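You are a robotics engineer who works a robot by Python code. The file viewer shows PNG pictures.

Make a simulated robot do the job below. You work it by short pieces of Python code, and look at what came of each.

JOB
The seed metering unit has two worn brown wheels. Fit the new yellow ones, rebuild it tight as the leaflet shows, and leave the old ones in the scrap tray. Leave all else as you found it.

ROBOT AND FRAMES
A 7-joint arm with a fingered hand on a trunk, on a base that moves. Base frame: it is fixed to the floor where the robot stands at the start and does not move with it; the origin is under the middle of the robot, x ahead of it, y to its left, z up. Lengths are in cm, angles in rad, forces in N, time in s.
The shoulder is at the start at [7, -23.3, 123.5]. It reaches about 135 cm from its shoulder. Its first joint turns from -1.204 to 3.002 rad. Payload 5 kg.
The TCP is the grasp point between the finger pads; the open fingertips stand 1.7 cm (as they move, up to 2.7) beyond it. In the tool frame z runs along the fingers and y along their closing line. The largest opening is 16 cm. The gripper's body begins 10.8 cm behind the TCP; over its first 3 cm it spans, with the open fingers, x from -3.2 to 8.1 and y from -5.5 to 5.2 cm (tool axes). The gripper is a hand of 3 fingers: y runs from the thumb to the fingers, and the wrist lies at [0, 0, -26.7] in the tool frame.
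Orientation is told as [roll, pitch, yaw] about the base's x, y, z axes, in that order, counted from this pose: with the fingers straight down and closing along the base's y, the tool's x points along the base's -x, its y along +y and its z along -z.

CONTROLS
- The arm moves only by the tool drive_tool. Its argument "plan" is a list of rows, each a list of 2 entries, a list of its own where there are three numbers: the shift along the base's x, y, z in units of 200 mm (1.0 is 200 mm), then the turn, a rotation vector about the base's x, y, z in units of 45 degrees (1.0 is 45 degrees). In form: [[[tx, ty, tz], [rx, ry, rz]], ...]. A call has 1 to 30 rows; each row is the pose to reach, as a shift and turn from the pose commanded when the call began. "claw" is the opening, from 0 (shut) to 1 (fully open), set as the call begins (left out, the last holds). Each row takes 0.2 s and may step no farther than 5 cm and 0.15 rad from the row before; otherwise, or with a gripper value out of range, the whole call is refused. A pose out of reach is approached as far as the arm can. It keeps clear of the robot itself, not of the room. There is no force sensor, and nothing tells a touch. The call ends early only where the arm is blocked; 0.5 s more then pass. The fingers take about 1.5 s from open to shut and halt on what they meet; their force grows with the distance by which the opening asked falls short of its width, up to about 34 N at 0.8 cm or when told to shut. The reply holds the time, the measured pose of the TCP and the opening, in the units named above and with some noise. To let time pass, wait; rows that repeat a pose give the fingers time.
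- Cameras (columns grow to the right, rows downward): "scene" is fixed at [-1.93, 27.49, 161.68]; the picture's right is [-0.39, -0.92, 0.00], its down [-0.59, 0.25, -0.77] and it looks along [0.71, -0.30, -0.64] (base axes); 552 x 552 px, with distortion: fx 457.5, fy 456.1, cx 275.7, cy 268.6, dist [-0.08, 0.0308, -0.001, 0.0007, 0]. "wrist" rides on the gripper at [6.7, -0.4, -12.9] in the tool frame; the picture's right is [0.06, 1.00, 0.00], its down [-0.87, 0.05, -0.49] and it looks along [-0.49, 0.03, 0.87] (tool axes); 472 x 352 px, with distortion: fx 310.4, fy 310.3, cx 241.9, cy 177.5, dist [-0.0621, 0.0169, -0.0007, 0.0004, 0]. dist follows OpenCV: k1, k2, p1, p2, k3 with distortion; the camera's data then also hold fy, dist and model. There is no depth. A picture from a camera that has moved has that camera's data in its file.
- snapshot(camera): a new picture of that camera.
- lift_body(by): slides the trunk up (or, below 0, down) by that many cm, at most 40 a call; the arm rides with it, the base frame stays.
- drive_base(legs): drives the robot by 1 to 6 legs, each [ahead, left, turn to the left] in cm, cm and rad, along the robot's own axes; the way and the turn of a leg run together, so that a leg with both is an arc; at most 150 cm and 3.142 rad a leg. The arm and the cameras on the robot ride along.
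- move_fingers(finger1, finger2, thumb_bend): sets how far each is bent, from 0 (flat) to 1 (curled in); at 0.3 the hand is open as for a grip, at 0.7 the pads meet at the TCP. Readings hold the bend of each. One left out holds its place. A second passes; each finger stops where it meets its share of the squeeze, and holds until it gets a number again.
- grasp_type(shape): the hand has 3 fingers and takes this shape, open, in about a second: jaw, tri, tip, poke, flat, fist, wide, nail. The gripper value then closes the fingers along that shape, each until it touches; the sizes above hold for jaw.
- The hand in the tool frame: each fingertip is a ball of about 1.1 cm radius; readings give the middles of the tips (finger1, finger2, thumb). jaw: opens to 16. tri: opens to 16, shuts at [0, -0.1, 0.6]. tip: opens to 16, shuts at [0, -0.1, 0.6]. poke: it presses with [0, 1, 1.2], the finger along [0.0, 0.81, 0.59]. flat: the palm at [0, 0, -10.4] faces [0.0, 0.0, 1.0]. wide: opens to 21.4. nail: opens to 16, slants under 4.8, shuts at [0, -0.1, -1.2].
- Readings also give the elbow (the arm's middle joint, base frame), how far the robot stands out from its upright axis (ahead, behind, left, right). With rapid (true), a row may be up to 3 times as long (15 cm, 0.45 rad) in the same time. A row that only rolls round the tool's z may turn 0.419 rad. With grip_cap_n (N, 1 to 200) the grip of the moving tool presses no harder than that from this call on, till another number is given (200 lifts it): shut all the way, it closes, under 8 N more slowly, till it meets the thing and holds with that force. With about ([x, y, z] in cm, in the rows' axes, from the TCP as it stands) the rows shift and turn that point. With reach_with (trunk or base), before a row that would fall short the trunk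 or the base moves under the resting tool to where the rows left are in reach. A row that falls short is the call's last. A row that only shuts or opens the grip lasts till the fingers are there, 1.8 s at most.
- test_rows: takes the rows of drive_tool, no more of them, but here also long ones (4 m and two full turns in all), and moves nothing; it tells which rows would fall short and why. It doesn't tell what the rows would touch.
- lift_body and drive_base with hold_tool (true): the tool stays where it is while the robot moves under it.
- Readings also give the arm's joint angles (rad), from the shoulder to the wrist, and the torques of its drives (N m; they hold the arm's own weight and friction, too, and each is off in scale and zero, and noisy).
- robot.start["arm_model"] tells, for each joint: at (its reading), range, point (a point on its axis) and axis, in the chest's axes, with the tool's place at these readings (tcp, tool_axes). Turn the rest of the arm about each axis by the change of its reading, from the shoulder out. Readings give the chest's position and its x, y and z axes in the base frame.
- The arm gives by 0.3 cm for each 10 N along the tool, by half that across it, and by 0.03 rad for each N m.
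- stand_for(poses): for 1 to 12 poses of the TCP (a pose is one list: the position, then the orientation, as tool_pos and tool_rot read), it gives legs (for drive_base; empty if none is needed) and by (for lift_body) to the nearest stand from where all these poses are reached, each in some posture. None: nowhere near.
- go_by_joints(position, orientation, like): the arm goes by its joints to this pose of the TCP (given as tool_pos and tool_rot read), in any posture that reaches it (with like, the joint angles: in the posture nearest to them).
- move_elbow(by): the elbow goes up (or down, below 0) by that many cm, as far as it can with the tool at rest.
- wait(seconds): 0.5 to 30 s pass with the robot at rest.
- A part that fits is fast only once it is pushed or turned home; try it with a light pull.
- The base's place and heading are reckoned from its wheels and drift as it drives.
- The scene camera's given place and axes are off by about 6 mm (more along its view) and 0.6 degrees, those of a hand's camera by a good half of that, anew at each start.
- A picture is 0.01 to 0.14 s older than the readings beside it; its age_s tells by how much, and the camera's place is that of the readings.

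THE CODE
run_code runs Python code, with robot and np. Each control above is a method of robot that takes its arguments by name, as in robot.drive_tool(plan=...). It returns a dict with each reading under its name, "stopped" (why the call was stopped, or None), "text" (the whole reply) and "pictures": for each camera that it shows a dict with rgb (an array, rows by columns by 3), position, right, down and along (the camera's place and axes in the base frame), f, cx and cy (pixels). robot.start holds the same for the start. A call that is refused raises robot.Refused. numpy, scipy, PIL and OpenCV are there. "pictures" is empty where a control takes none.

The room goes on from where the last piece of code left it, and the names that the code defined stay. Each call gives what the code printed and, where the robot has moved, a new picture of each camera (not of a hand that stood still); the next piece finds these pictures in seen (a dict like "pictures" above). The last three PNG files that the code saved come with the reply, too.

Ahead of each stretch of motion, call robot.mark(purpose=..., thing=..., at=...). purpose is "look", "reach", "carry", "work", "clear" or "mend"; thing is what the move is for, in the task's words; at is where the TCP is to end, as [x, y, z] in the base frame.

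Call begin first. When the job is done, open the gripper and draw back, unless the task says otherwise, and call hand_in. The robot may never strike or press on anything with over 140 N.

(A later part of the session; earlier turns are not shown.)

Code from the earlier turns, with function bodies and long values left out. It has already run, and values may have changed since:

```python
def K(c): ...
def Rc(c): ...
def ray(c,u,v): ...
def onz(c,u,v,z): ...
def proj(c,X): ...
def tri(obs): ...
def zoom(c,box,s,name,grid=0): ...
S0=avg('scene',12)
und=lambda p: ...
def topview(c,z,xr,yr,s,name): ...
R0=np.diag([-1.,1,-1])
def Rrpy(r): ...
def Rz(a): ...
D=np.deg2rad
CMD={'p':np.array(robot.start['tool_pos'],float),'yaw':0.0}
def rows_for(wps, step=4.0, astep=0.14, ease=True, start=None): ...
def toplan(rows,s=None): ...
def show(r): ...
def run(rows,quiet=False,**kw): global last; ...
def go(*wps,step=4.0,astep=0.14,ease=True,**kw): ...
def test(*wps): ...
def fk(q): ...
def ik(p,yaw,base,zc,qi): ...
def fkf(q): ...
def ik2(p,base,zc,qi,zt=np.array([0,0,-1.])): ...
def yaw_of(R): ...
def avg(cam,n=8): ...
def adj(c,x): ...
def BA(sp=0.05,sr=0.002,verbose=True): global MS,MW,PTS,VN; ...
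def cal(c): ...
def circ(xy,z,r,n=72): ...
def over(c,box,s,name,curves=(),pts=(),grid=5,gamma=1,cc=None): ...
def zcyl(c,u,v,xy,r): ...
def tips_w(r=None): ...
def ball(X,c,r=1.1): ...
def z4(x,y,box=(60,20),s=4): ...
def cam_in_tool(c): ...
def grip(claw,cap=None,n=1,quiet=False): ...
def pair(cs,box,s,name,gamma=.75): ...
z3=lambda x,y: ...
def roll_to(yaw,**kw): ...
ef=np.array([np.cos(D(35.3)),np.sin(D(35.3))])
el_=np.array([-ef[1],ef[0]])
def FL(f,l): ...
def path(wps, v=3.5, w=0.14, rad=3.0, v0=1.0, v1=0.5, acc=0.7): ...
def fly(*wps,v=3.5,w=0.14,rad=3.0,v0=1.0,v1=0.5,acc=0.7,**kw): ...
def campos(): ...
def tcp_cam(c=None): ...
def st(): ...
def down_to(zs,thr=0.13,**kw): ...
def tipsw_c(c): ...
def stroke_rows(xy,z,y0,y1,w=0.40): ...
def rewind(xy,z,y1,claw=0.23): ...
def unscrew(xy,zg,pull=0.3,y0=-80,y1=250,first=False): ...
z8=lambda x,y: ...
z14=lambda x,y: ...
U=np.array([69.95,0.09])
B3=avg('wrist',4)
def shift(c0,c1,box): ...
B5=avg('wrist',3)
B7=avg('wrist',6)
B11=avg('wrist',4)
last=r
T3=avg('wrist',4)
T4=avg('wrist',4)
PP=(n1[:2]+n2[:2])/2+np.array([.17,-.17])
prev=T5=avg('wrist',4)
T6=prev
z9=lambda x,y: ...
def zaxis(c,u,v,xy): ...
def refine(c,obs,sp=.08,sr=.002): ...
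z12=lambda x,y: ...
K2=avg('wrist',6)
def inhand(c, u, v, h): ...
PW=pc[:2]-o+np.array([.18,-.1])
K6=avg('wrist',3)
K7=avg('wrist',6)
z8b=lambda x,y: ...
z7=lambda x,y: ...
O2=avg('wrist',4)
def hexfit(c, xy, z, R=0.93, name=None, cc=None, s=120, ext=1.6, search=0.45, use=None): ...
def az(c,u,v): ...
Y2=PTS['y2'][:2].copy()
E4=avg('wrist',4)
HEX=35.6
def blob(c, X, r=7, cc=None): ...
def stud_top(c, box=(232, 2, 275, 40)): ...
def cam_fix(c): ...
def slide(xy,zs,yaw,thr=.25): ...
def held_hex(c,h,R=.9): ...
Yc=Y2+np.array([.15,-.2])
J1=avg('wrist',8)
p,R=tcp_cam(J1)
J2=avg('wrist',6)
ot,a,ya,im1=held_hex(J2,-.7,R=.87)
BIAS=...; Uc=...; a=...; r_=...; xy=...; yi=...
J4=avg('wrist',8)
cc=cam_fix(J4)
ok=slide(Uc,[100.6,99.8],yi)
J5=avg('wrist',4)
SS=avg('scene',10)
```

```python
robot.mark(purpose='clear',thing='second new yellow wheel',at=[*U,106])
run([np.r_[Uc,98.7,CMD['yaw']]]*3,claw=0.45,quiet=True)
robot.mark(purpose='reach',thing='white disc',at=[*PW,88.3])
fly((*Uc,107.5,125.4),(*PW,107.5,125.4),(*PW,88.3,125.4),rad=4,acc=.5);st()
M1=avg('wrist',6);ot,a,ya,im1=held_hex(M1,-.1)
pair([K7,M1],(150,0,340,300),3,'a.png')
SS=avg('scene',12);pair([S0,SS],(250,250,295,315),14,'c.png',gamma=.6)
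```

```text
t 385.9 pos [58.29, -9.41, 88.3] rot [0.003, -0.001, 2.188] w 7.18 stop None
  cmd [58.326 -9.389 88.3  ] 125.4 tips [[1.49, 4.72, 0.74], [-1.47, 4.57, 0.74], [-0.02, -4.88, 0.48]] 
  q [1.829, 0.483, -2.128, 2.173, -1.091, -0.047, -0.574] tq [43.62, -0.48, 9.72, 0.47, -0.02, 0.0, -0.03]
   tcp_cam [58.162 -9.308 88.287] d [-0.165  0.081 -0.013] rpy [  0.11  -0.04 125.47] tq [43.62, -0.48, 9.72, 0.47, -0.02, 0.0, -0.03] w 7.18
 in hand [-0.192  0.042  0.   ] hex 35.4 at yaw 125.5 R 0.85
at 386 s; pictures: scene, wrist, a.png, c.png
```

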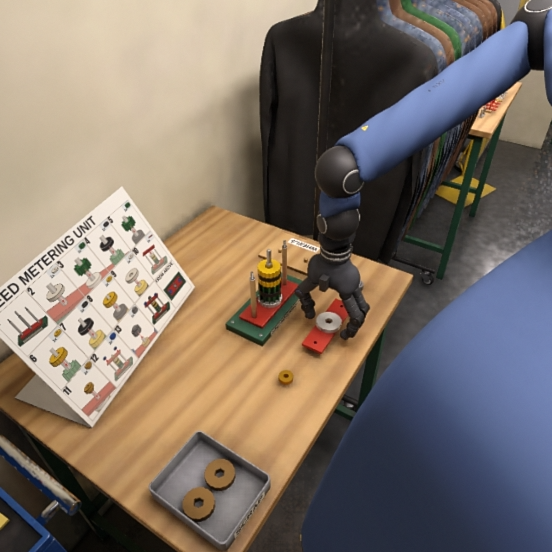

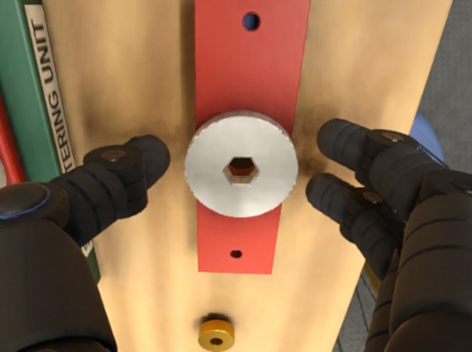

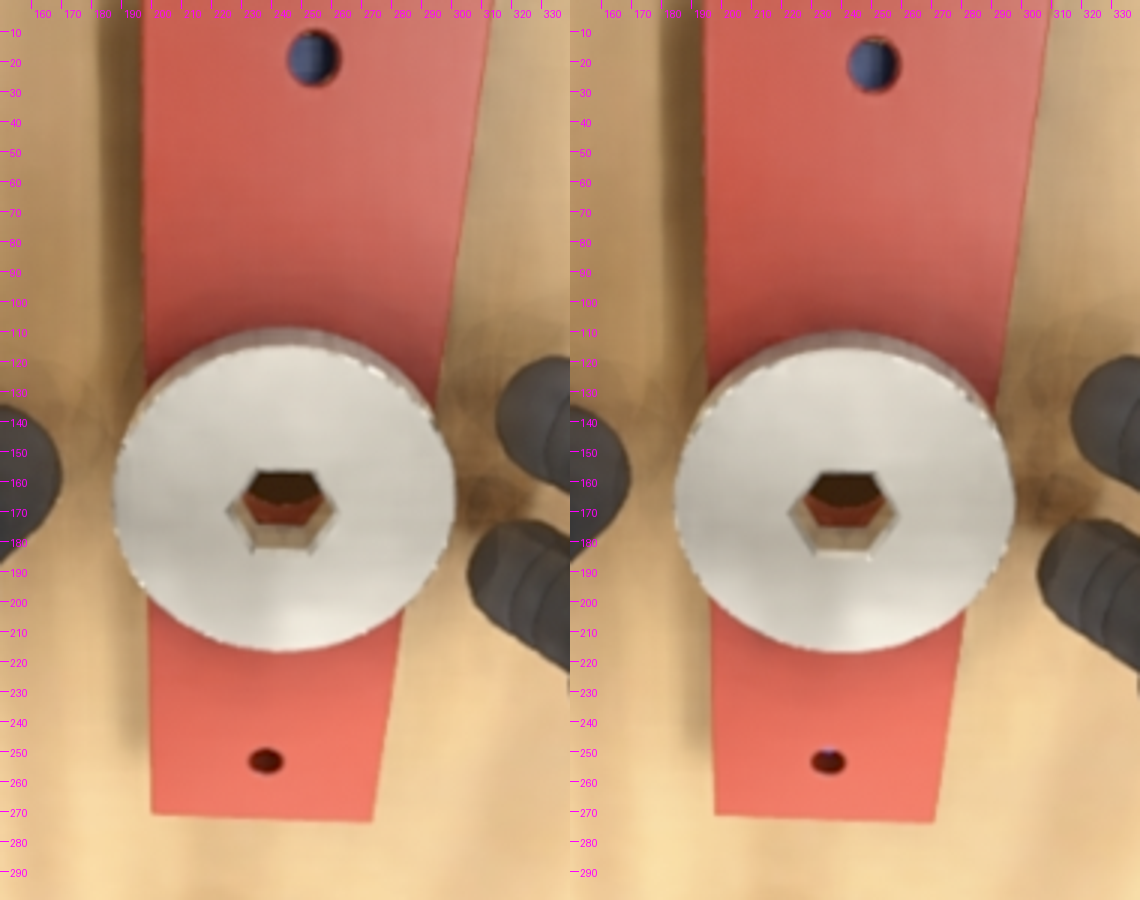

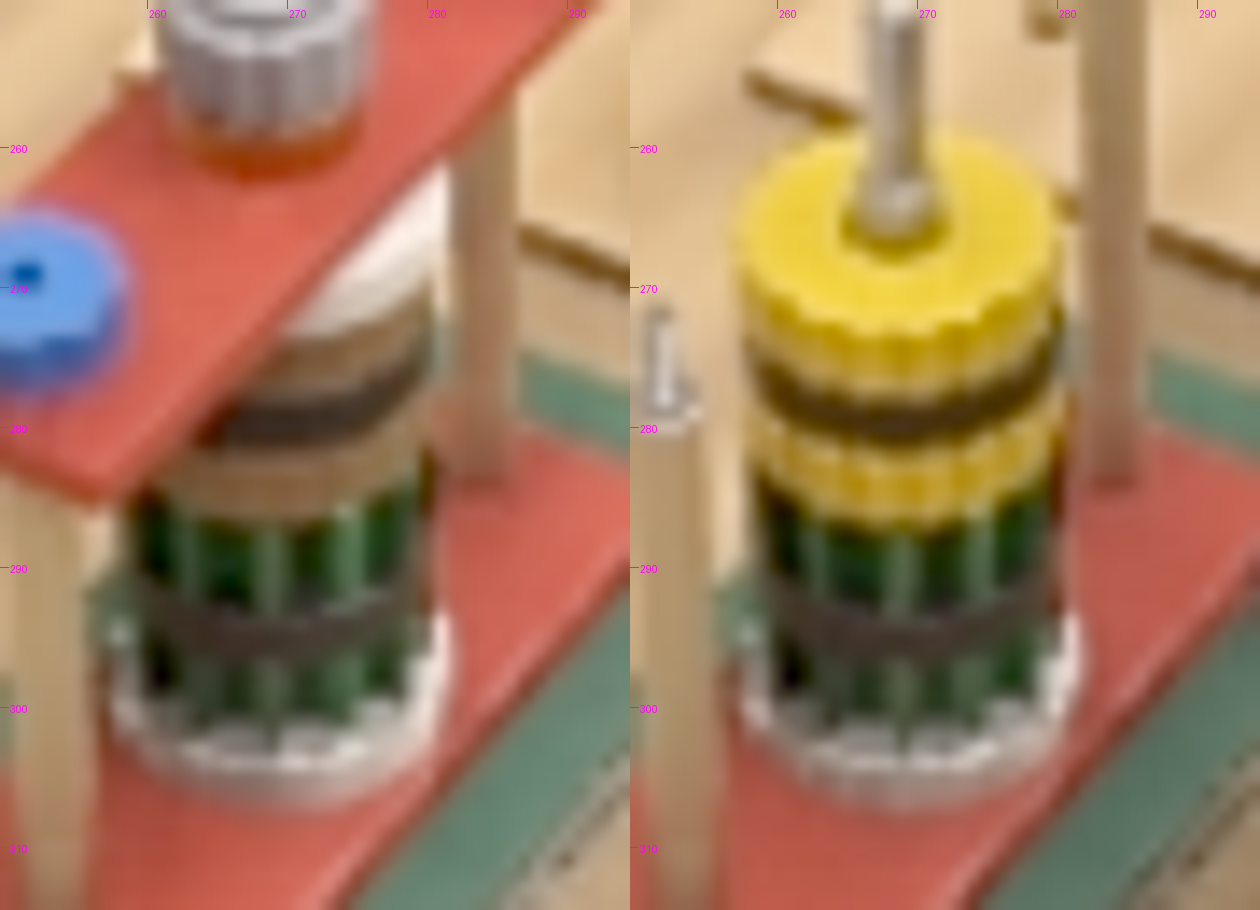

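```python
PW2=PW+0.1*ef+0.08*el_
run([np.r_[PW2,88.3,CMD['yaw']]]*2,claw=0.0,grip_cap_n=15,quiet=True);grip(0.0,quiet=True);st()
robot.mark(purpose='carry',thing='white disc, onto the shaft',at=[*U,99.15])
M2=avg('wrist',6);ot,a,ya,im1=held_hex(M2,-.1,R=.93)
print(shift(K6,M2,(222,148,268,190)))
yi=ya+(HEX-a);o=(Rz(D(yi))@R0@ot)[:2];Uc=U-o+BIAS;print(yi,Uc)
assert abs(yi-125.4)<5 and np.linalg.norm(ot)<.5
fly((*PW2,107,yi),(*Uc,107,yi),(*Uc,104.6,yi),rad=4,v0=.5);st()
M3=avg('wrist',8);cc=cam_fix(M3);xy,a,r_,im=hexfit(M3,U,CMD['p'][2]-.1,R=.93,cc=cc);print('bore - shaft',xy-U,a)
if np.linalg.norm(xy-U)<.4:
    Uc=Uc-0.5*(xy-U)
    go((*Uc,100.8,yi),step=.8);st()
M4=avg('wrist',8);cc=cam_fix(M4)
over(M4,(190,110,300,220),8,'a.png',[circ(U,102.64,.33),circ(U,CMD['p'][2]-.1,.5)],cc=cc,grid=10,gamma=1)
```

```text
tcp_cam [58.326 -9.161 88.271] d [-0.036  0.105 -0.029] rpy [  0.07  -0.15 125.46] tq [44.68, -0.7, 10.36, 0.1, 0.15, -0.2, -0.2] w 4.78
 in hand [-0.148  0.154  0.001] hex 35.9 at yaw 125.5 R 0.85
[-0.87  0.84  0.99]
125.18800802551954 [70.262 -0.072]
t 390.9 pos [70.24, -0.06, 104.62] rot [0.005, -0.001, 2.188] w 4.82 stop None
  cmd [ 70.262  -0.072 104.6  ] 125.2 tips [[1.5, 3.32, 0.56], [-1.49, 3.41, 0.61], [0.0, -3.68, 0.43]] 
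  q [2.005, 0.332, -1.998, 1.89, -1.185, 0.302, -0.661] tq [49.59, 1.34, 10.53, -4.54, 0.16, 0.03, 0.01]
   tcp_cam [ 70.141   0.022 104.664] d [-0.121  0.095  0.064] rpy [  0.16  -0.09 125.41] tq [49.59, 1.34, 10.53, -4.54, 0.16, 0.03, 0.01] w 4.82
bore - shaft [0.015 0.064] 34.49784562705139
t 392.6 pos [70.21, -0.22, 100.7] rot [0.003, -0.001, 2.188] w 4.82 stop None
  cmd [ 70.254  -0.104 100.8  ] 125.2 tips [[1.5, 3.32, 0.56], [-1.49, 3.41, 0.61], [0.0, -3.68, 0.43]] 
  q [1.962, 0.326, -2.026, 1.888, -1.154, 0.25, -0.658] tq [49.73, 1.14, 11.66, -2.88, 0.11, -0.17, -0.14]
   tcp_cam [ 70.083  -0.05  100.833] d [-0.171  0.054  0.033] rpy [  0.13  -0.08 125.47] tq [49.73, 1.14, 11.66, -2.88, 0.11, -0.17, -0.14] w 4.82
at 393 s; pictures: scene, wrist, a.png
```

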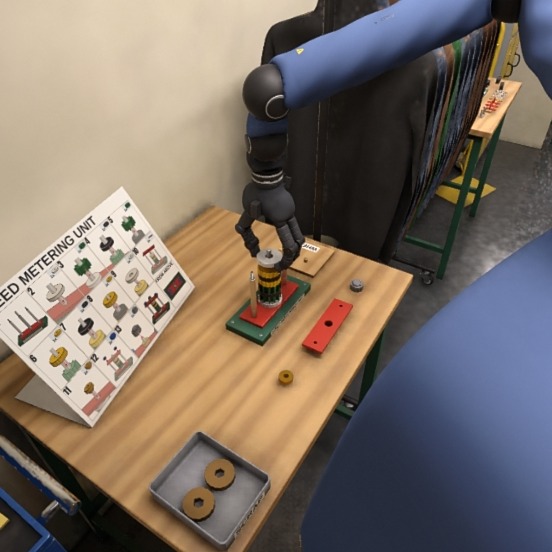

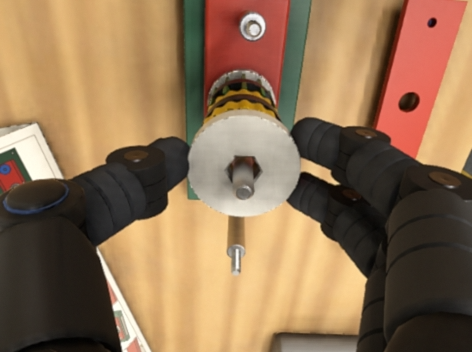

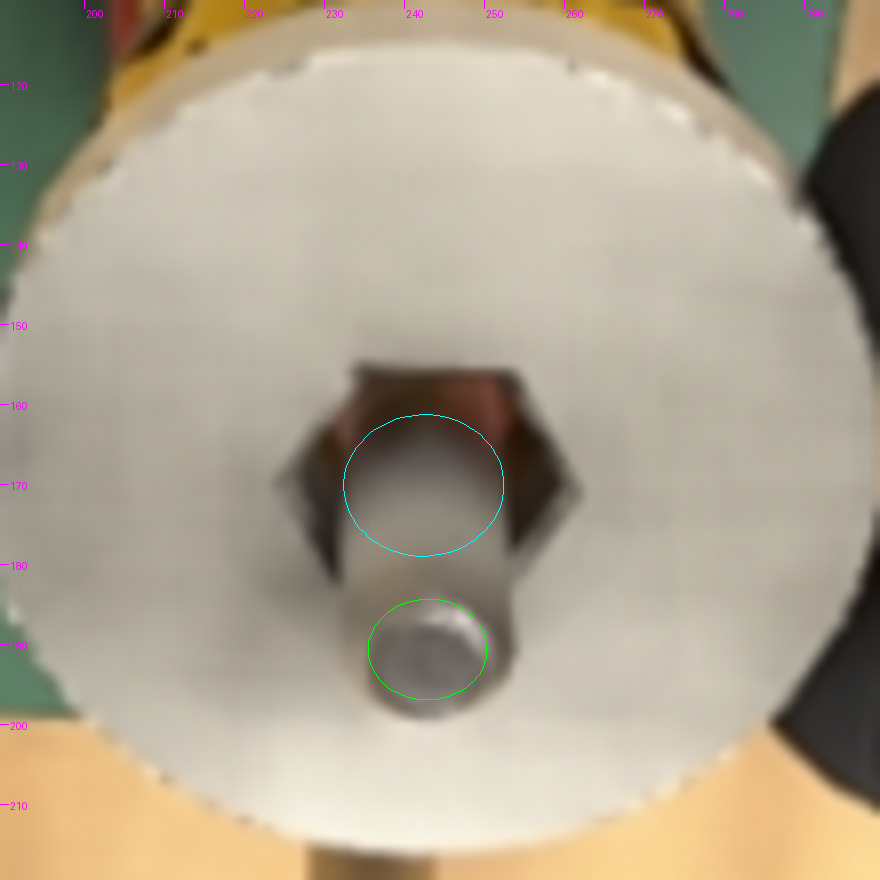

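```python
slide(Uc,[99.6,99.15,98.9],yi,thr=.2)
M5=avg('wrist',6)
pair([K2,M5],(180,70,310,230),5,'a.png',gamma=1)
```

```text
99.6   tcp_cam [70.054 -0.011 99.756] d [-0.2    0.093  0.156] rpy [  0.15  -0.02 125.4 ] tq [46.71, 2.32, 8.58, -3.88, -0.35, -0.54, -0.09] w 4.84
99.15   tcp_cam [70.049  0.015 98.994] d [-0.205  0.119 -0.156] rpy [  0.17  -0.17 125.42] tq [51.13, 2.73, 9.87, -3.47, -0.75, -0.81, -0.1] w 4.84
98.9   tcp_cam [70.081  0.009 98.975] d [-0.173  0.114  0.075] rpy [  0.02  -0.11 125.46] tq [46.92, 1.41, 9.15, -3.81, -0.52, -0.52, -0.03] w 4.82
at 395 s; pictures: scene, wrist, a.png
```

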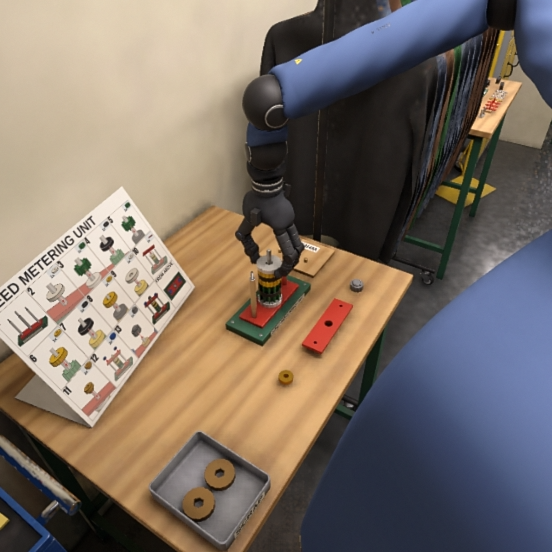

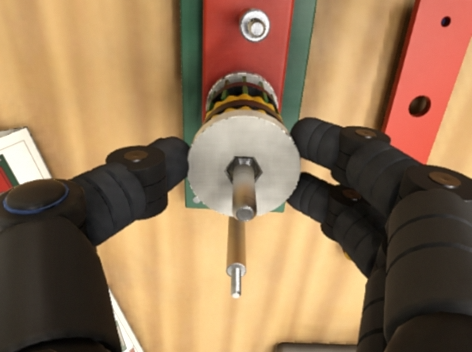

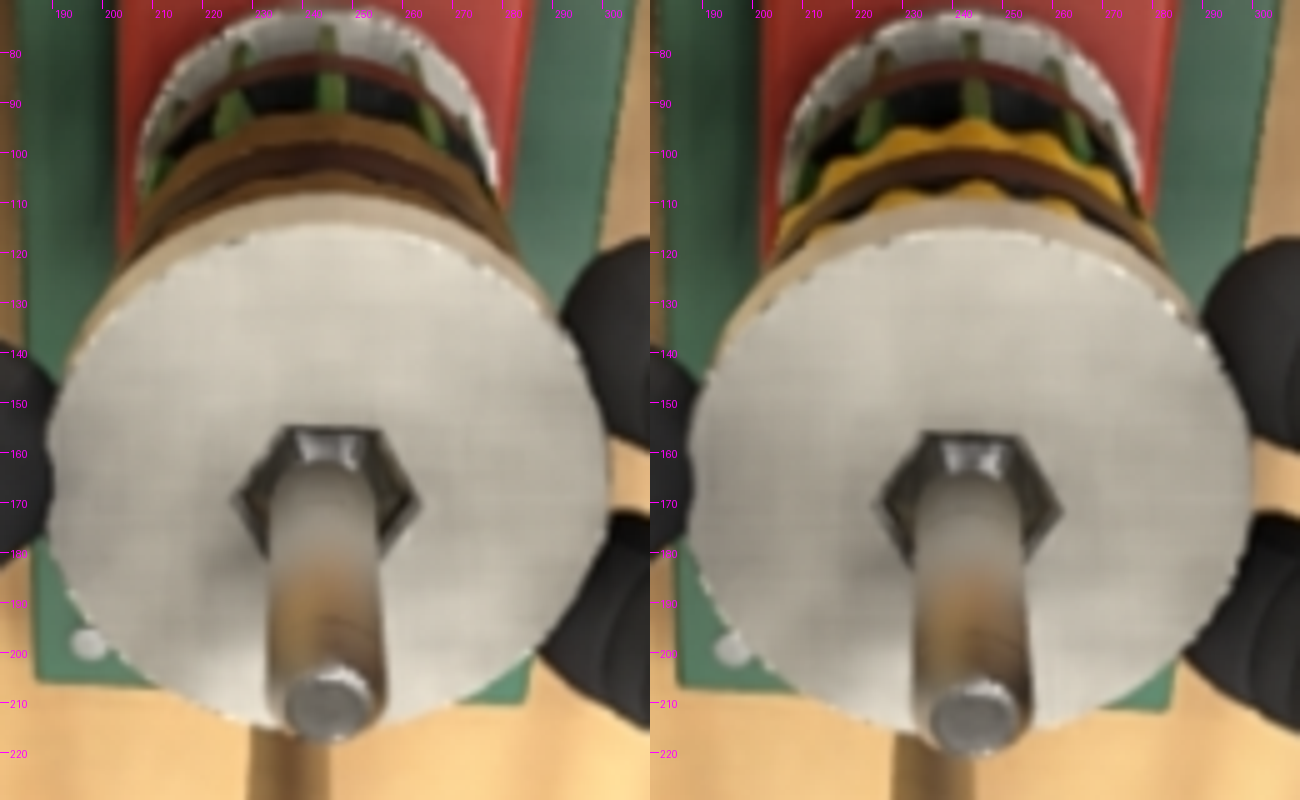

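```python
robot.mark(purpose='clear',thing='white disc',at=[*U,106])
run([np.r_[Uc,99.1,CMD['yaw']]]*3,claw=0.44,quiet=True)
robot.mark(purpose='reach',thing='red top plate',at=[*PP,87.5])
PP2=PP+0.06*ef
fly((*Uc,107.5,125.4),(*PP2,107.5,125),(*PP2,87.5,125),rad=4,acc=.5);st()
V1=avg('wrist',6)
pair([T3,V1],(150,0,340,300),3,'a.png')
for bx in((235,8,265,38),(218,145,264,187),(222,252,248,275)): print(shift(T6,V1,bx))
```

```text
t 400.6 pos [58.45, -9.5, 87.4] rot [0.0, -0.002, 2.183] w 7.01 stop None
  cmd [58.289 -9.536 87.5  ] 125.0 tips [[1.47, 4.56, 0.58], [-1.48, 4.51, 0.63], [0.03, -4.73, 0.41]] 
  q [1.813, 0.485, -2.129, 2.166, -1.087, -0.063, -0.576] tq [44.63, -1.06, 9.75, 0.29, 0.14, 0.26, -0.2]
   tcp_cam [58.176 -9.348 87.401] d [-0.113  0.188 -0.099] rpy [ -0.04  -0.17 125.01] tq [44.63, -1.06, 9.75, 0.29, 0.14, 0.26, -0.2] w 7.01
[-4.98 -0.05  0.99]
[-0.57  1.35  0.97]
[2.31 1.76 0.99]
at 401 s; pictures: scene, wrist, a.png
```

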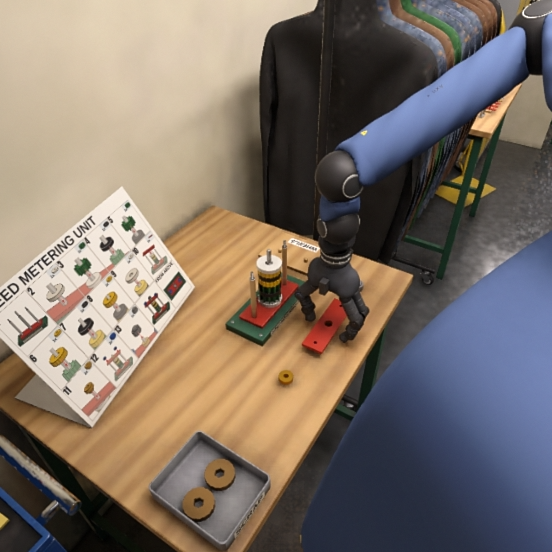

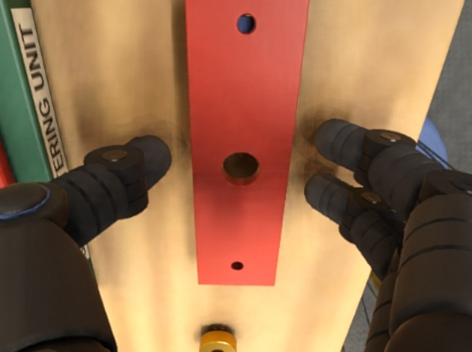

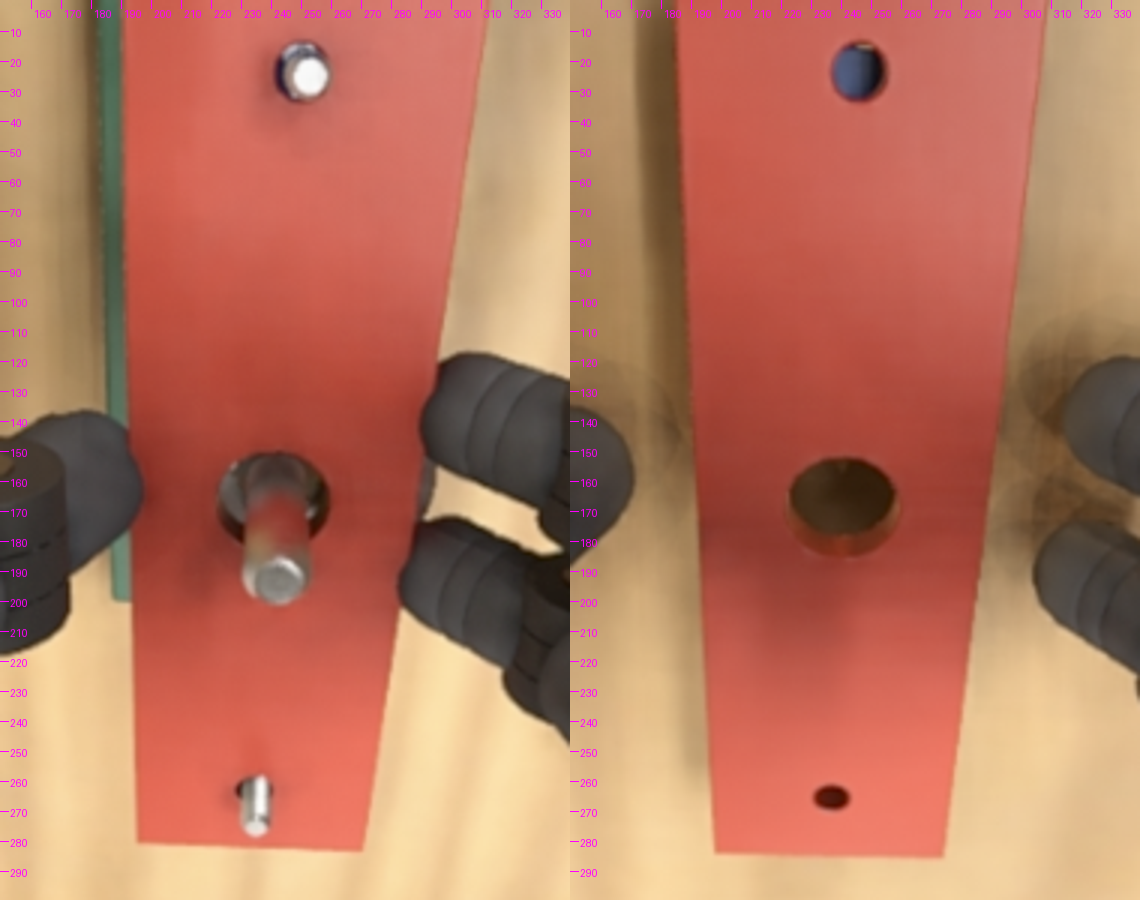

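```python
def dark_center(c,uv,rx,ry):
    # centre of a hole in the red plate, from the pixels that are not plate-red
    a=c['rgb'].astype(float);u,v=uv;yy,xx=np.mgrid[0:a.shape[0],0:a.shape[1]]
    e=((xx-u)/rx)**2+((yy-v)/ry)**2;ring=(e>1.5)&(e<2.3);m=e<1.5
    bg=np.median(a[ring],0);d=np.linalg.norm(a-bg,axis=2);w=np.clip((d-18)/25,0,1)*m
    return np.array([(w*xx).sum(),(w*yy).sum()])/w.sum()
def plate_pose(c,z,cc=None,seeds=((250,23.5),(234,263.5))):
    cc=cc or cal(c);hr=dark_center(c,dark_center(c,seeds[0],10,11),10,11);hl=dark_center(c,dark_center(c,seeds[1],7,5.5),7,5.5)
    A_,B_=onz(cc,*hr,z),onz(cc,*hl,z);return hr,hl,A_,B_,np.rad2deg(np.arctan2(*(B_-A_)[1::-1])),np.linalg.norm(B_-A_)
print('ref',plate_pose(T5,tcp_cam(T5)[0][2]-.3),np.rad2deg(yaw_of(tcp_cam(T5)[1])))
hr,hl,A_,B_,ang,L_=plate_pose(V1,87.2,seeds=((246.3,23.6),(237,265.5)));print(hr,hl,A_,B_,ang,L_,tcp_cam(V1)[0])
run([np.r_[PP2,87.58,D(ang)]]*2,claw=0.0,grip_cap_n=18,quiet=True);grip(0.0,quiet=True);st()
robot.mark(purpose='carry',thing='red top plate, onto the studs',at=[*U,100.42])
V2=avg('wrist',6);p,R=tcp_cam(V2);res=plate_pose(V2,p[2]-.3);print(res)
ot=R.T@((res[2]+res[3])/2-p);da=res[4]-np.rad2deg(yaw_of(R));print(ot,da)
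AXA=np.rad2deg(np.arctan2(*(PTS['nutL']-PTS['nutR'])[1::-1]));print(AXA)
yi=AXA-da;o=(Rz(D(yi))@R0@ot)[:2];Uc=U-o+BIAS;print(yi,Uc)
assert abs(yi-125.4)<4 and np.linalg.norm(ot[:2])<.5
fly((*PP2,106,yi),(*Uc,106,yi),(*Uc,104.0,yi),rad=2.5,v0=.5);st()
V3=avg('wrist',8)
pair([T4,V3],(200,0,290,290),4,'a.png')
```

```text
ref (array([250.298,  23.428]), array([234.003, 262.679]), array([ 61.602, -14.728,  87.524]), array([54.126, -3.938, 87.524]), np.float64(124.71536191595189), np.float64(13.126607618671754)) 124.82706644446293
[246.17   23.567] [236.731 265.46 ] [ 61.986 -14.541  87.2  ] [54.119 -3.862 87.2  ] 126.37871280698062 13.26434637805787 [58.176 -9.348 87.401]
   tcp_cam [58.25  -9.343 87.569] d [-0.039  0.193 -0.011] rpy [  0.06  -0.23 126.51] tq [45.92, -0.04, 9.96, 1.12, -0.01, -0.13, -0.17] w 4.43
(array([249.288,  23.644]), array([233.345, 263.357]), array([ 62.092, -14.51 ,  87.269]), array([54.254, -3.887, 87.269]), np.float64(126.41996637497405), np.float64(13.20138528234404))
[-0.161 -0.024  0.301] -0.09139439421780082
125.24409886675298
125.33549326097078 [70.123 -0.185]
t 406.1 pos [70.35, -0.1, 103.94] rot [0.003, 0.0, 2.193] w 4.34 stop None
  cmd [ 70.123  -0.185 104.   ] 125.3 tips [[1.49, 3.17, 0.62], [-1.49, 3.3, 0.67], [-0.01, -3.3, 0.34]] 
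  q [2.002, 0.332, -2.007, 1.892, -1.176, 0.295, -0.661] tq [50.8, 1.31, 11.53, -3.3, -0.05, -0.02, -0.14]
   tcp_cam [ 70.104  -0.132 103.879] d [-0.019  0.054 -0.121] rpy [  0.2    0.04 125.47] tq [50.8, 1.31, 11.53, -3.3, -0.05, -0.02, -0.14] w 4.34
at 406 s; pictures: scene, wrist, a.png
```

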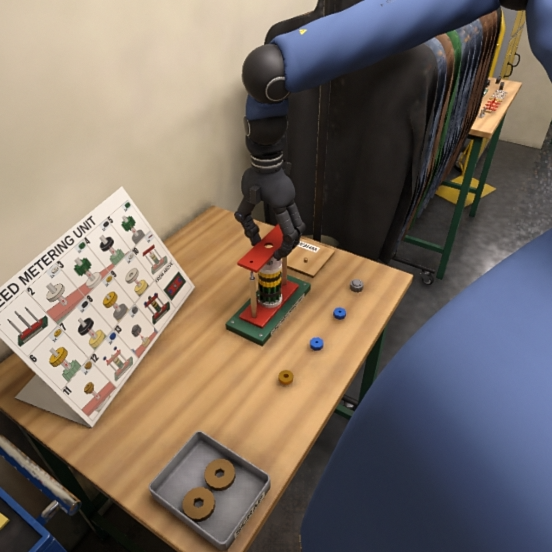

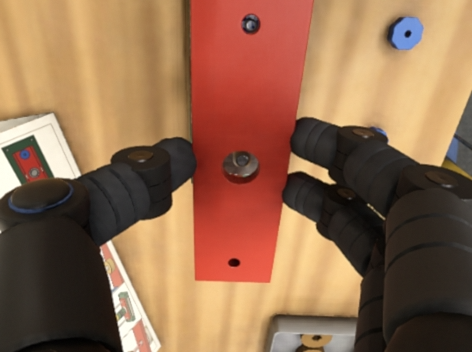

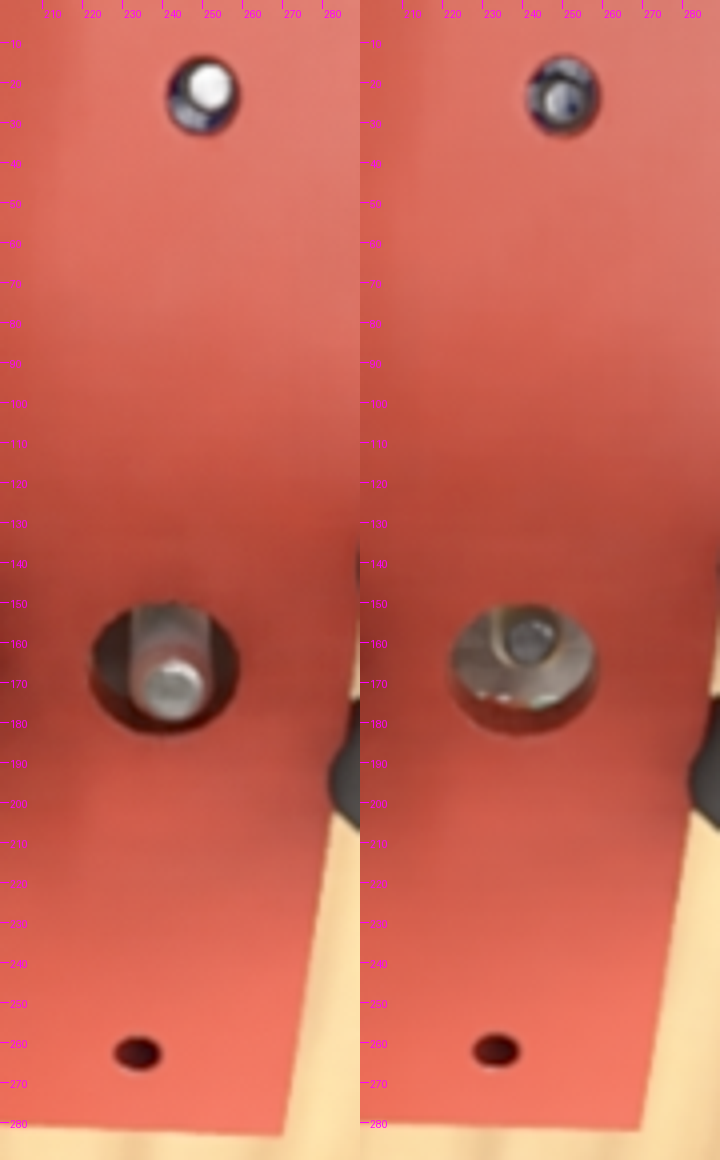

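```python
print(CMD, Uc, yi)
st()
```

```text
{'p': array([ 70.123,  -0.185, 104.   ]), 'yaw': 2.1875170270151045} [70.123 -0.185] 125.33549326097078
   tcp_cam [ 70.104  -0.132 103.879] d [-0.019  0.054 -0.121] rpy [  0.2    0.04 125.47] tq [50.8, 1.31, 11.53, -3.3, -0.05, -0.02, -0.14] w 4.34
at 406 s; pictures: none, as the robot has not moved
```

```python
robot.mark(purpose='carry',thing='red plate',at=[70.12,-0.18,100.4])
ok=slide(Uc,[103.0,102.3],yi);print(ok)
V4=avg('wrist',4)
pair([T4,V4],(170,0,320,240),4,'a.png')
```

```text
103.0   tcp_cam [ 70.006  -0.141 103.06 ] d [-0.117  0.044  0.06 ] rpy [  0.12   0.02 125.48] tq [50.23, 1.04, 11.49, -4.08, 0.19, -0.23, -0.23] w 4.34
102.3   tcp_cam [ 69.999  -0.17  102.351] d [-0.124  0.016  0.051] rpy [  0.03  -0.08 125.48] tq [50.31, 0.76, 11.39, -4.39, -0.06, -0.01, -0.09] w 4.37
True
at 408 s; pictures: scene, wrist, a.png
```

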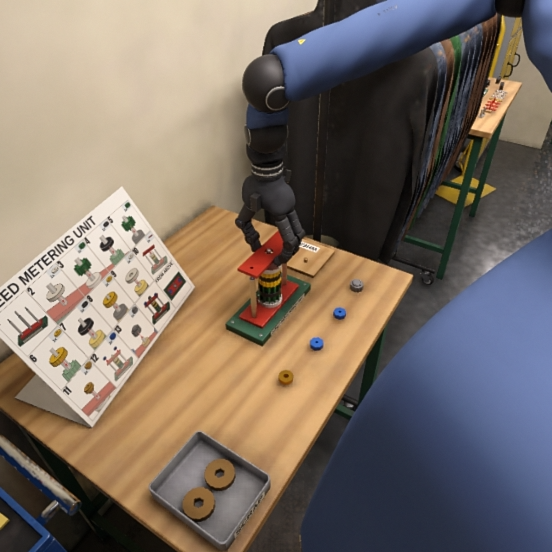

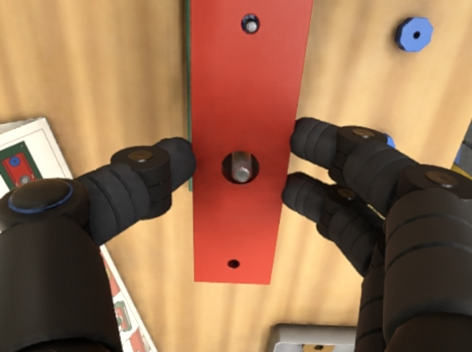

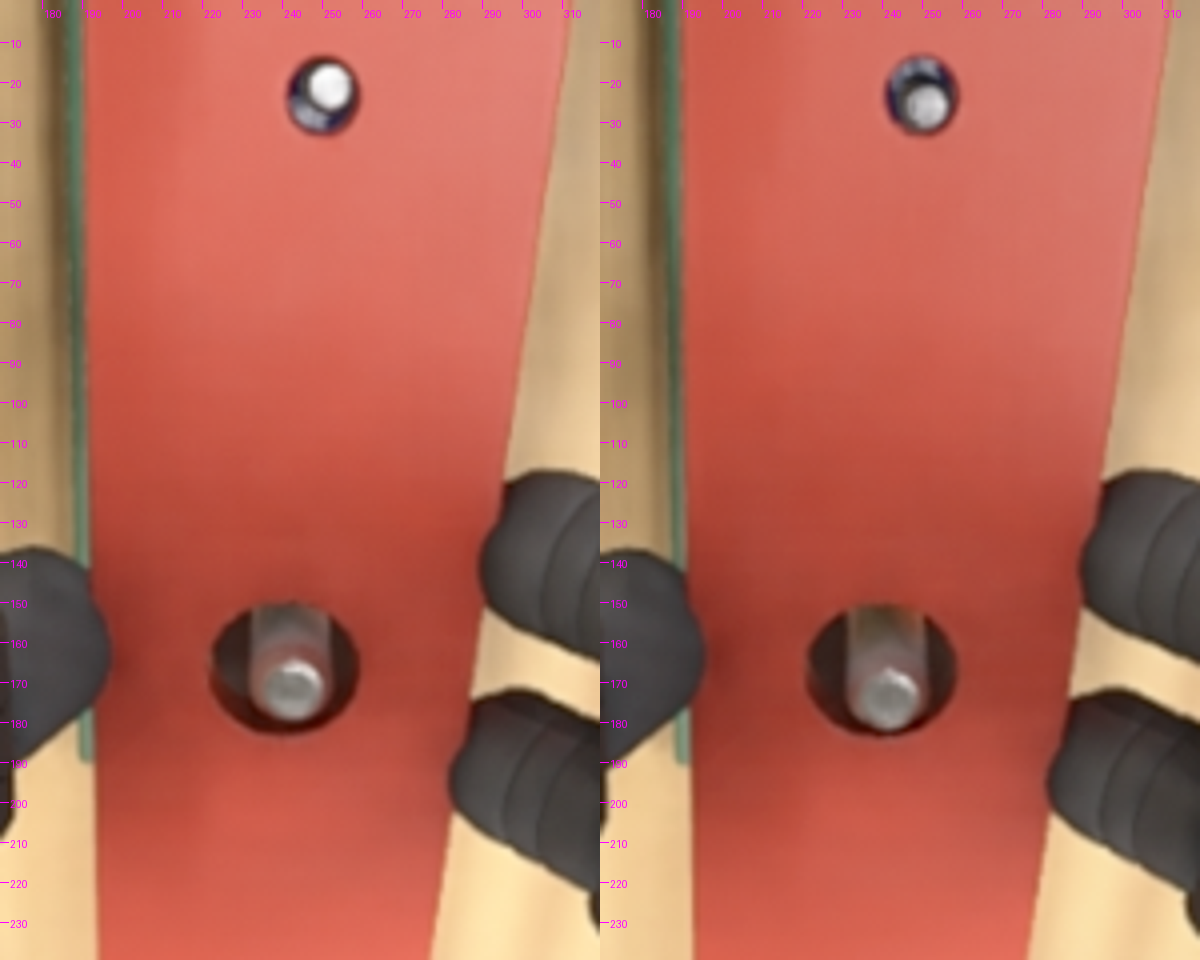

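```python
Uc=np.array([70.075,-0.105])
ok=slide(Uc,[101.9,101.4,100.9,100.5],yi);print(ok)
V5=avg('wrist',4)
pair([T3,V5],(170,0,320,300),3,'a.png')
```

```text
101.9   tcp_cam [ 69.82    0.086 101.938] d [-0.255  0.191  0.038] rpy [  0.21  -0.13 125.62] tq [49.99, 0.87, 10.69, -3.48, -0.02, -0.16, -0.12] w 4.37
101.4   tcp_cam [ 69.933  -0.096 101.284] d [-0.142  0.009 -0.116] rpy [  0.14  -0.09 125.54] tq [50.71, 0.82, 11.37, -4.06, 0.14, -0.09, -0.07] w 4.37
100.9   tcp_cam [ 69.903   0.09  100.886] d [-0.172  0.195 -0.014] rpy [  0.02  -0.03 125.53] tq [51.02, 1.53, 11.62, -3.58, 0.27, -0.32, -0.08] w 4.37
100.5   tcp_cam [ 70.071  -0.142 100.396] d [-0.004 -0.037 -0.104] rpy [  0.1   -0.02 125.52] tq [50.61, 2.58, 11.29, -4.25, -0.49, -0.58, -0.13] w 4.37
True
at 411 s; pictures: scene, wrist, a.png
```

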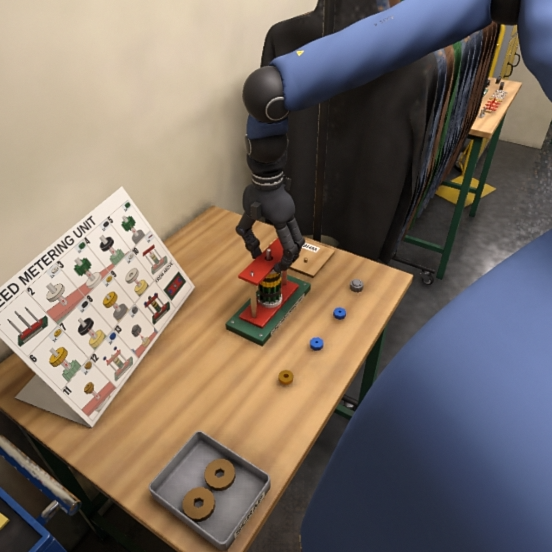

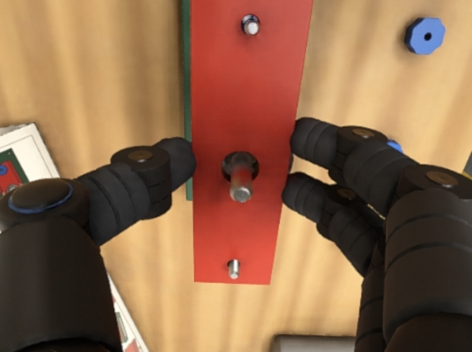

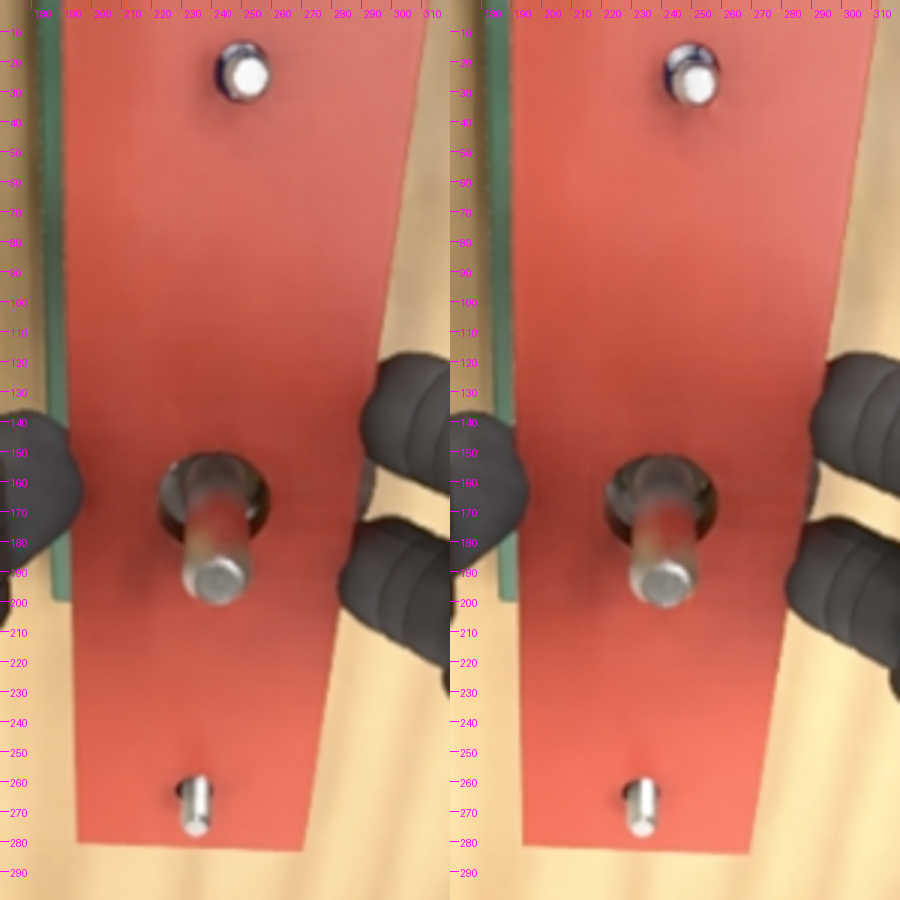

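```python
ok=slide(Uc,[100.3],yi);print(ok)
robot.mark(purpose='clear',thing='red plate',at=[70.07,-0.1,106.5])
grip(0.42,quiet=True);st()
V6=avg('wrist',3)
go((*Uc,106.5,yi),step=2.0,quiet=True);st()
V7=avg('wrist',4)
pair([B3,B5,B7],(150,100,330,260),2,'b.png')
pair([V6,V7],(150,0,330,300),3,'a.png')
for n in ['B1','B3','B5','B7','B11']:
    c=globals()[n];print(n,c['cmd'],c['last']['width'],c['last']['fingertips'])
```

```text
100.3   tcp_cam [ 69.932  -0.144 100.224] d [-0.143 -0.039 -0.076] rpy [  0.12  -0.01 125.48] tq [50.93, 0.96, 10.8, -3.31, -0.56, -0.21, -0.02] w 4.37
True
   tcp_cam [ 69.982  -0.122 100.202] d [-0.093 -0.017 -0.098] rpy [  0.14   0.02 125.49] tq [50.67, 0.81, 10.24, -3.37, 0.2, 0.06, -0.03] w 6.7
   tcp_cam [ 69.933  -0.013 106.39 ] d [-0.142  0.092 -0.11 ] rpy [  0.16  -0.06 125.55] tq [48.42, 1.2, 11.13, -4.2, -0.06, -0.12, 0.02] w 6.71
B1 [ 69.95    0.09  105.5     2.182] 4.48 [[1.52, 3.17, -1.19], [-1.49, 3.06, -1.2], [0.01, -3.38, -1.16]]
B3 [ 69.98   -0.03  100.35    2.182] 3.0 [[1.48, 2.71, -1.1], [-1.57, 2.6, -1.2], [0.03, -2.75, -1.38]]
B5 [ 69.98   -0.03  100.2     2.182] 1.97 [[1.63, 1.9, -1.24], [-1.48, 1.81, -1.19], [0.05, -2.47, -1.29]]
B7 [ 69.98   -0.03  105.2     2.182] 1.73 [[1.55, 1.87, -1.22], [-1.48, 1.7, -1.26], [0.05, -2.39, -1.36]]
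B11 [49.251  4.853 86.08   2.182] 3.78 [[1.49, 3.0, -1.21], [-1.59, 3.12, -1.21], [-0.01, -3.23, -1.26]]
at 415 s; pictures: scene, wrist, b.png, a.png
```

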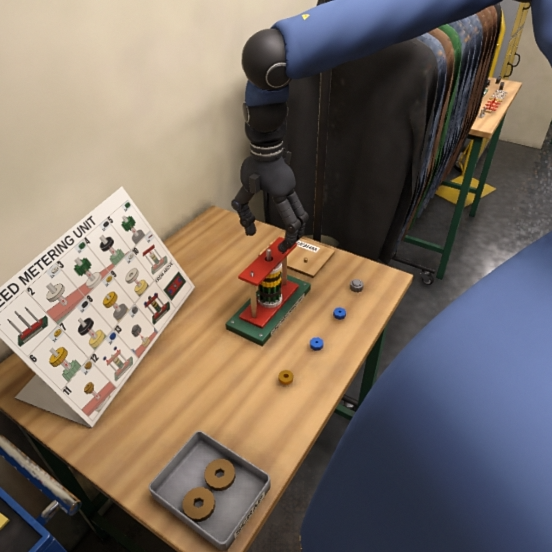

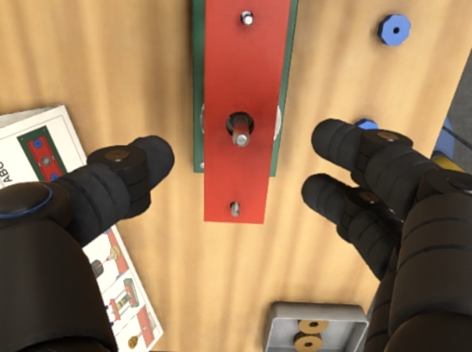

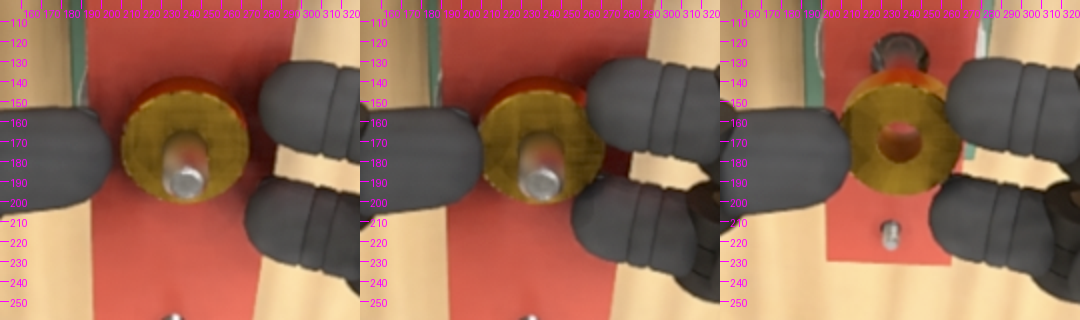

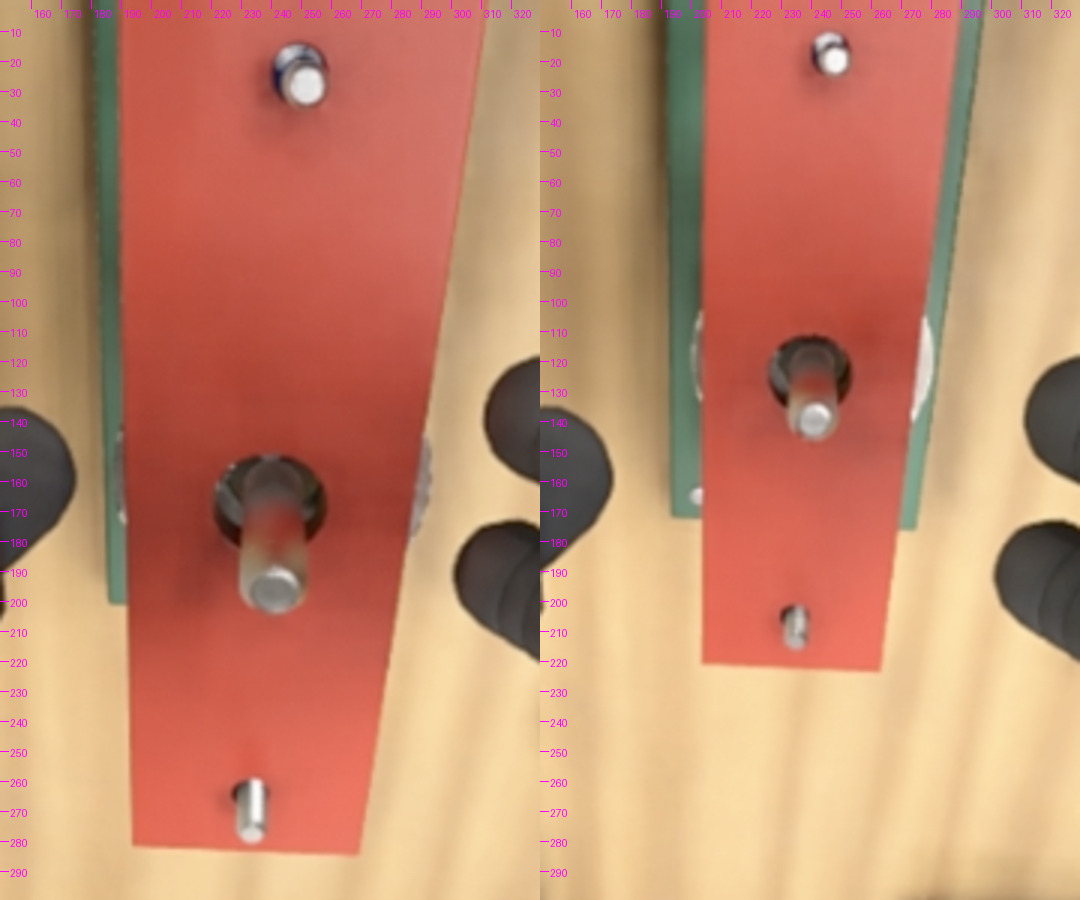

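```python
robot.mark(purpose='reach',thing='brass bush',at=[49.2,4.9,86.05])
last=robot.grasp_type(shape='nail')
fly((58,2.9,105.5,125),(49.25,4.85,96,125),(49.25,4.85,88.6,125),claw=0.27,v=4.0,v1=0.8,quiet=True);st()
Q1=avg('wrist',4)
pair([B11,Q1],(170,90,320,240),4,'a.png')
```

```text
tcp_cam [49.264  4.876 88.524] d [ 0.014  0.026 -0.076] rpy [ -0.01  -0.02 124.94] tq [43.55, 2.24, 10.11, 0.86, 0.15, -0.14, -0.03] w 4.16
at 419 s; pictures: scene, wrist, a.png
```

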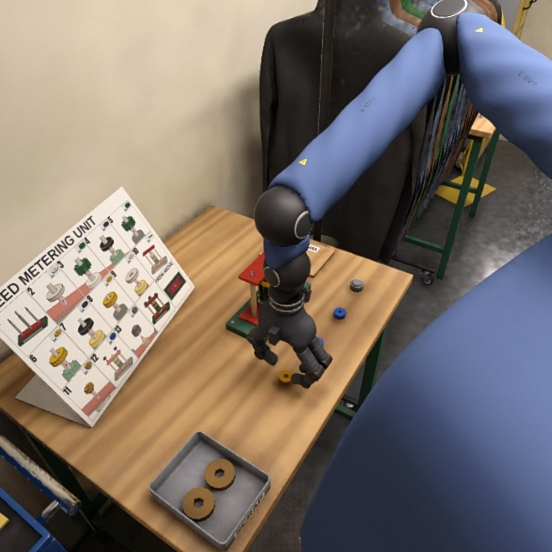

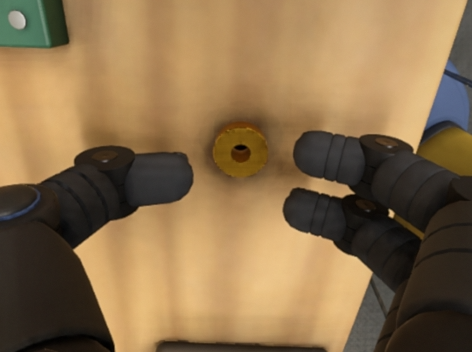

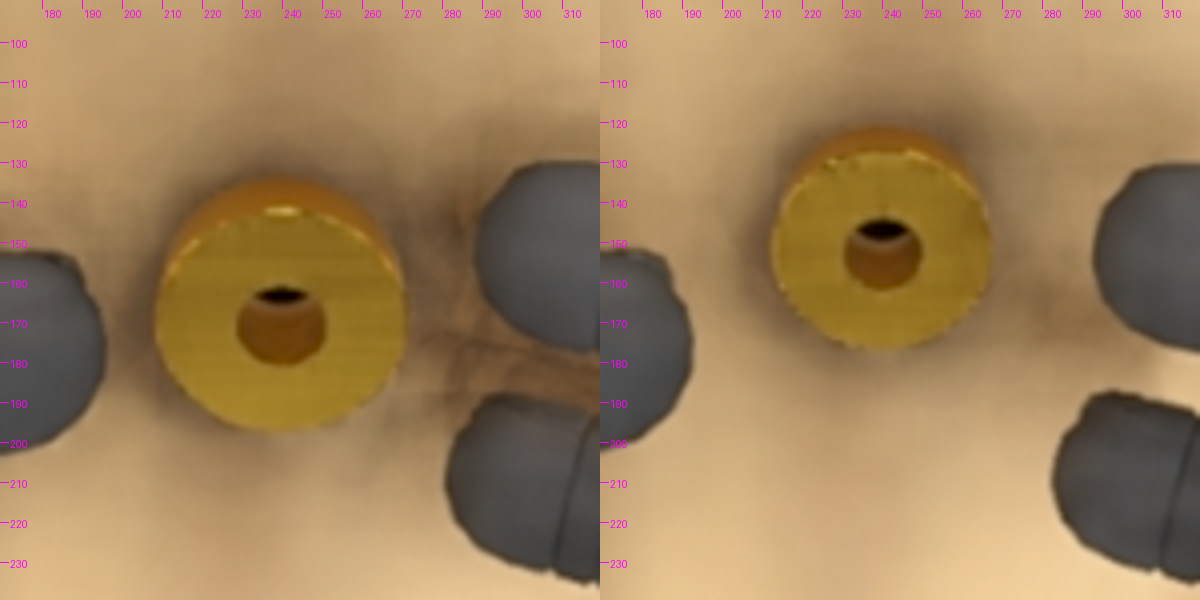

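```python
print(inhand(Q1,240.2,152.7,86.55-88.6), inhand(B11,239.8,170.7,86.55-86.08))
go((49.25,4.85,86.0,125),step=1.2,claw=0.24,quiet=True);st()
grip(0.0,cap=10,quiet=True);st();print(last['fingertips'])
Q2=avg('wrist',3)
robot.mark(purpose='carry',thing='brass bush',at=[70.0,-0.03,100.4])
go((49.25,4.85,88.4,125),step=0.8,quiet=True);st();print(last['fingertips'])
Q3=avg('wrist',3)
pair([B7,Q2,Q3],(190,110,300,230),4,'a.png')
```

```text
(array([-0.078,  0.104]), array([-0.13 ,  0.005,  2.05 ])) (array([ 0.074, -0.049]), array([ 0.081, -0.032, -0.47 ]))
   tcp_cam [49.073  4.904 86.056] d [-0.177  0.054  0.056] rpy [  0.03   0.05 124.97] tq [44.64, 1.56, 10.06, 1.19, -0.11, -0.11, 0.06] w 3.77
   tcp_cam [49.092  4.901 86.096] d [-0.158  0.051  0.096] rpy [ -0.01   0.05 124.97] tq [43.97, 2.4, 9.12, 0.57, 0.09, 0.02, -0.04] w 1.85
[[1.52, 1.74, -1.19], [-1.46, 1.92, -1.16], [-0.07, -2.3, -1.34]]
   tcp_cam [48.955  4.806 88.457] d [-0.295 -0.044  0.057] rpy [ -0.    -0.05 124.99] tq [44.73, 2.0, 10.4, 0.45, -0.16, -0.07, -0.12] w 1.76
[[1.54, 1.86, -1.06], [-1.5, 1.8, -1.21], [-0.02, -2.33, -1.35]]
at 423 s; pictures: scene, wrist, a.png
```

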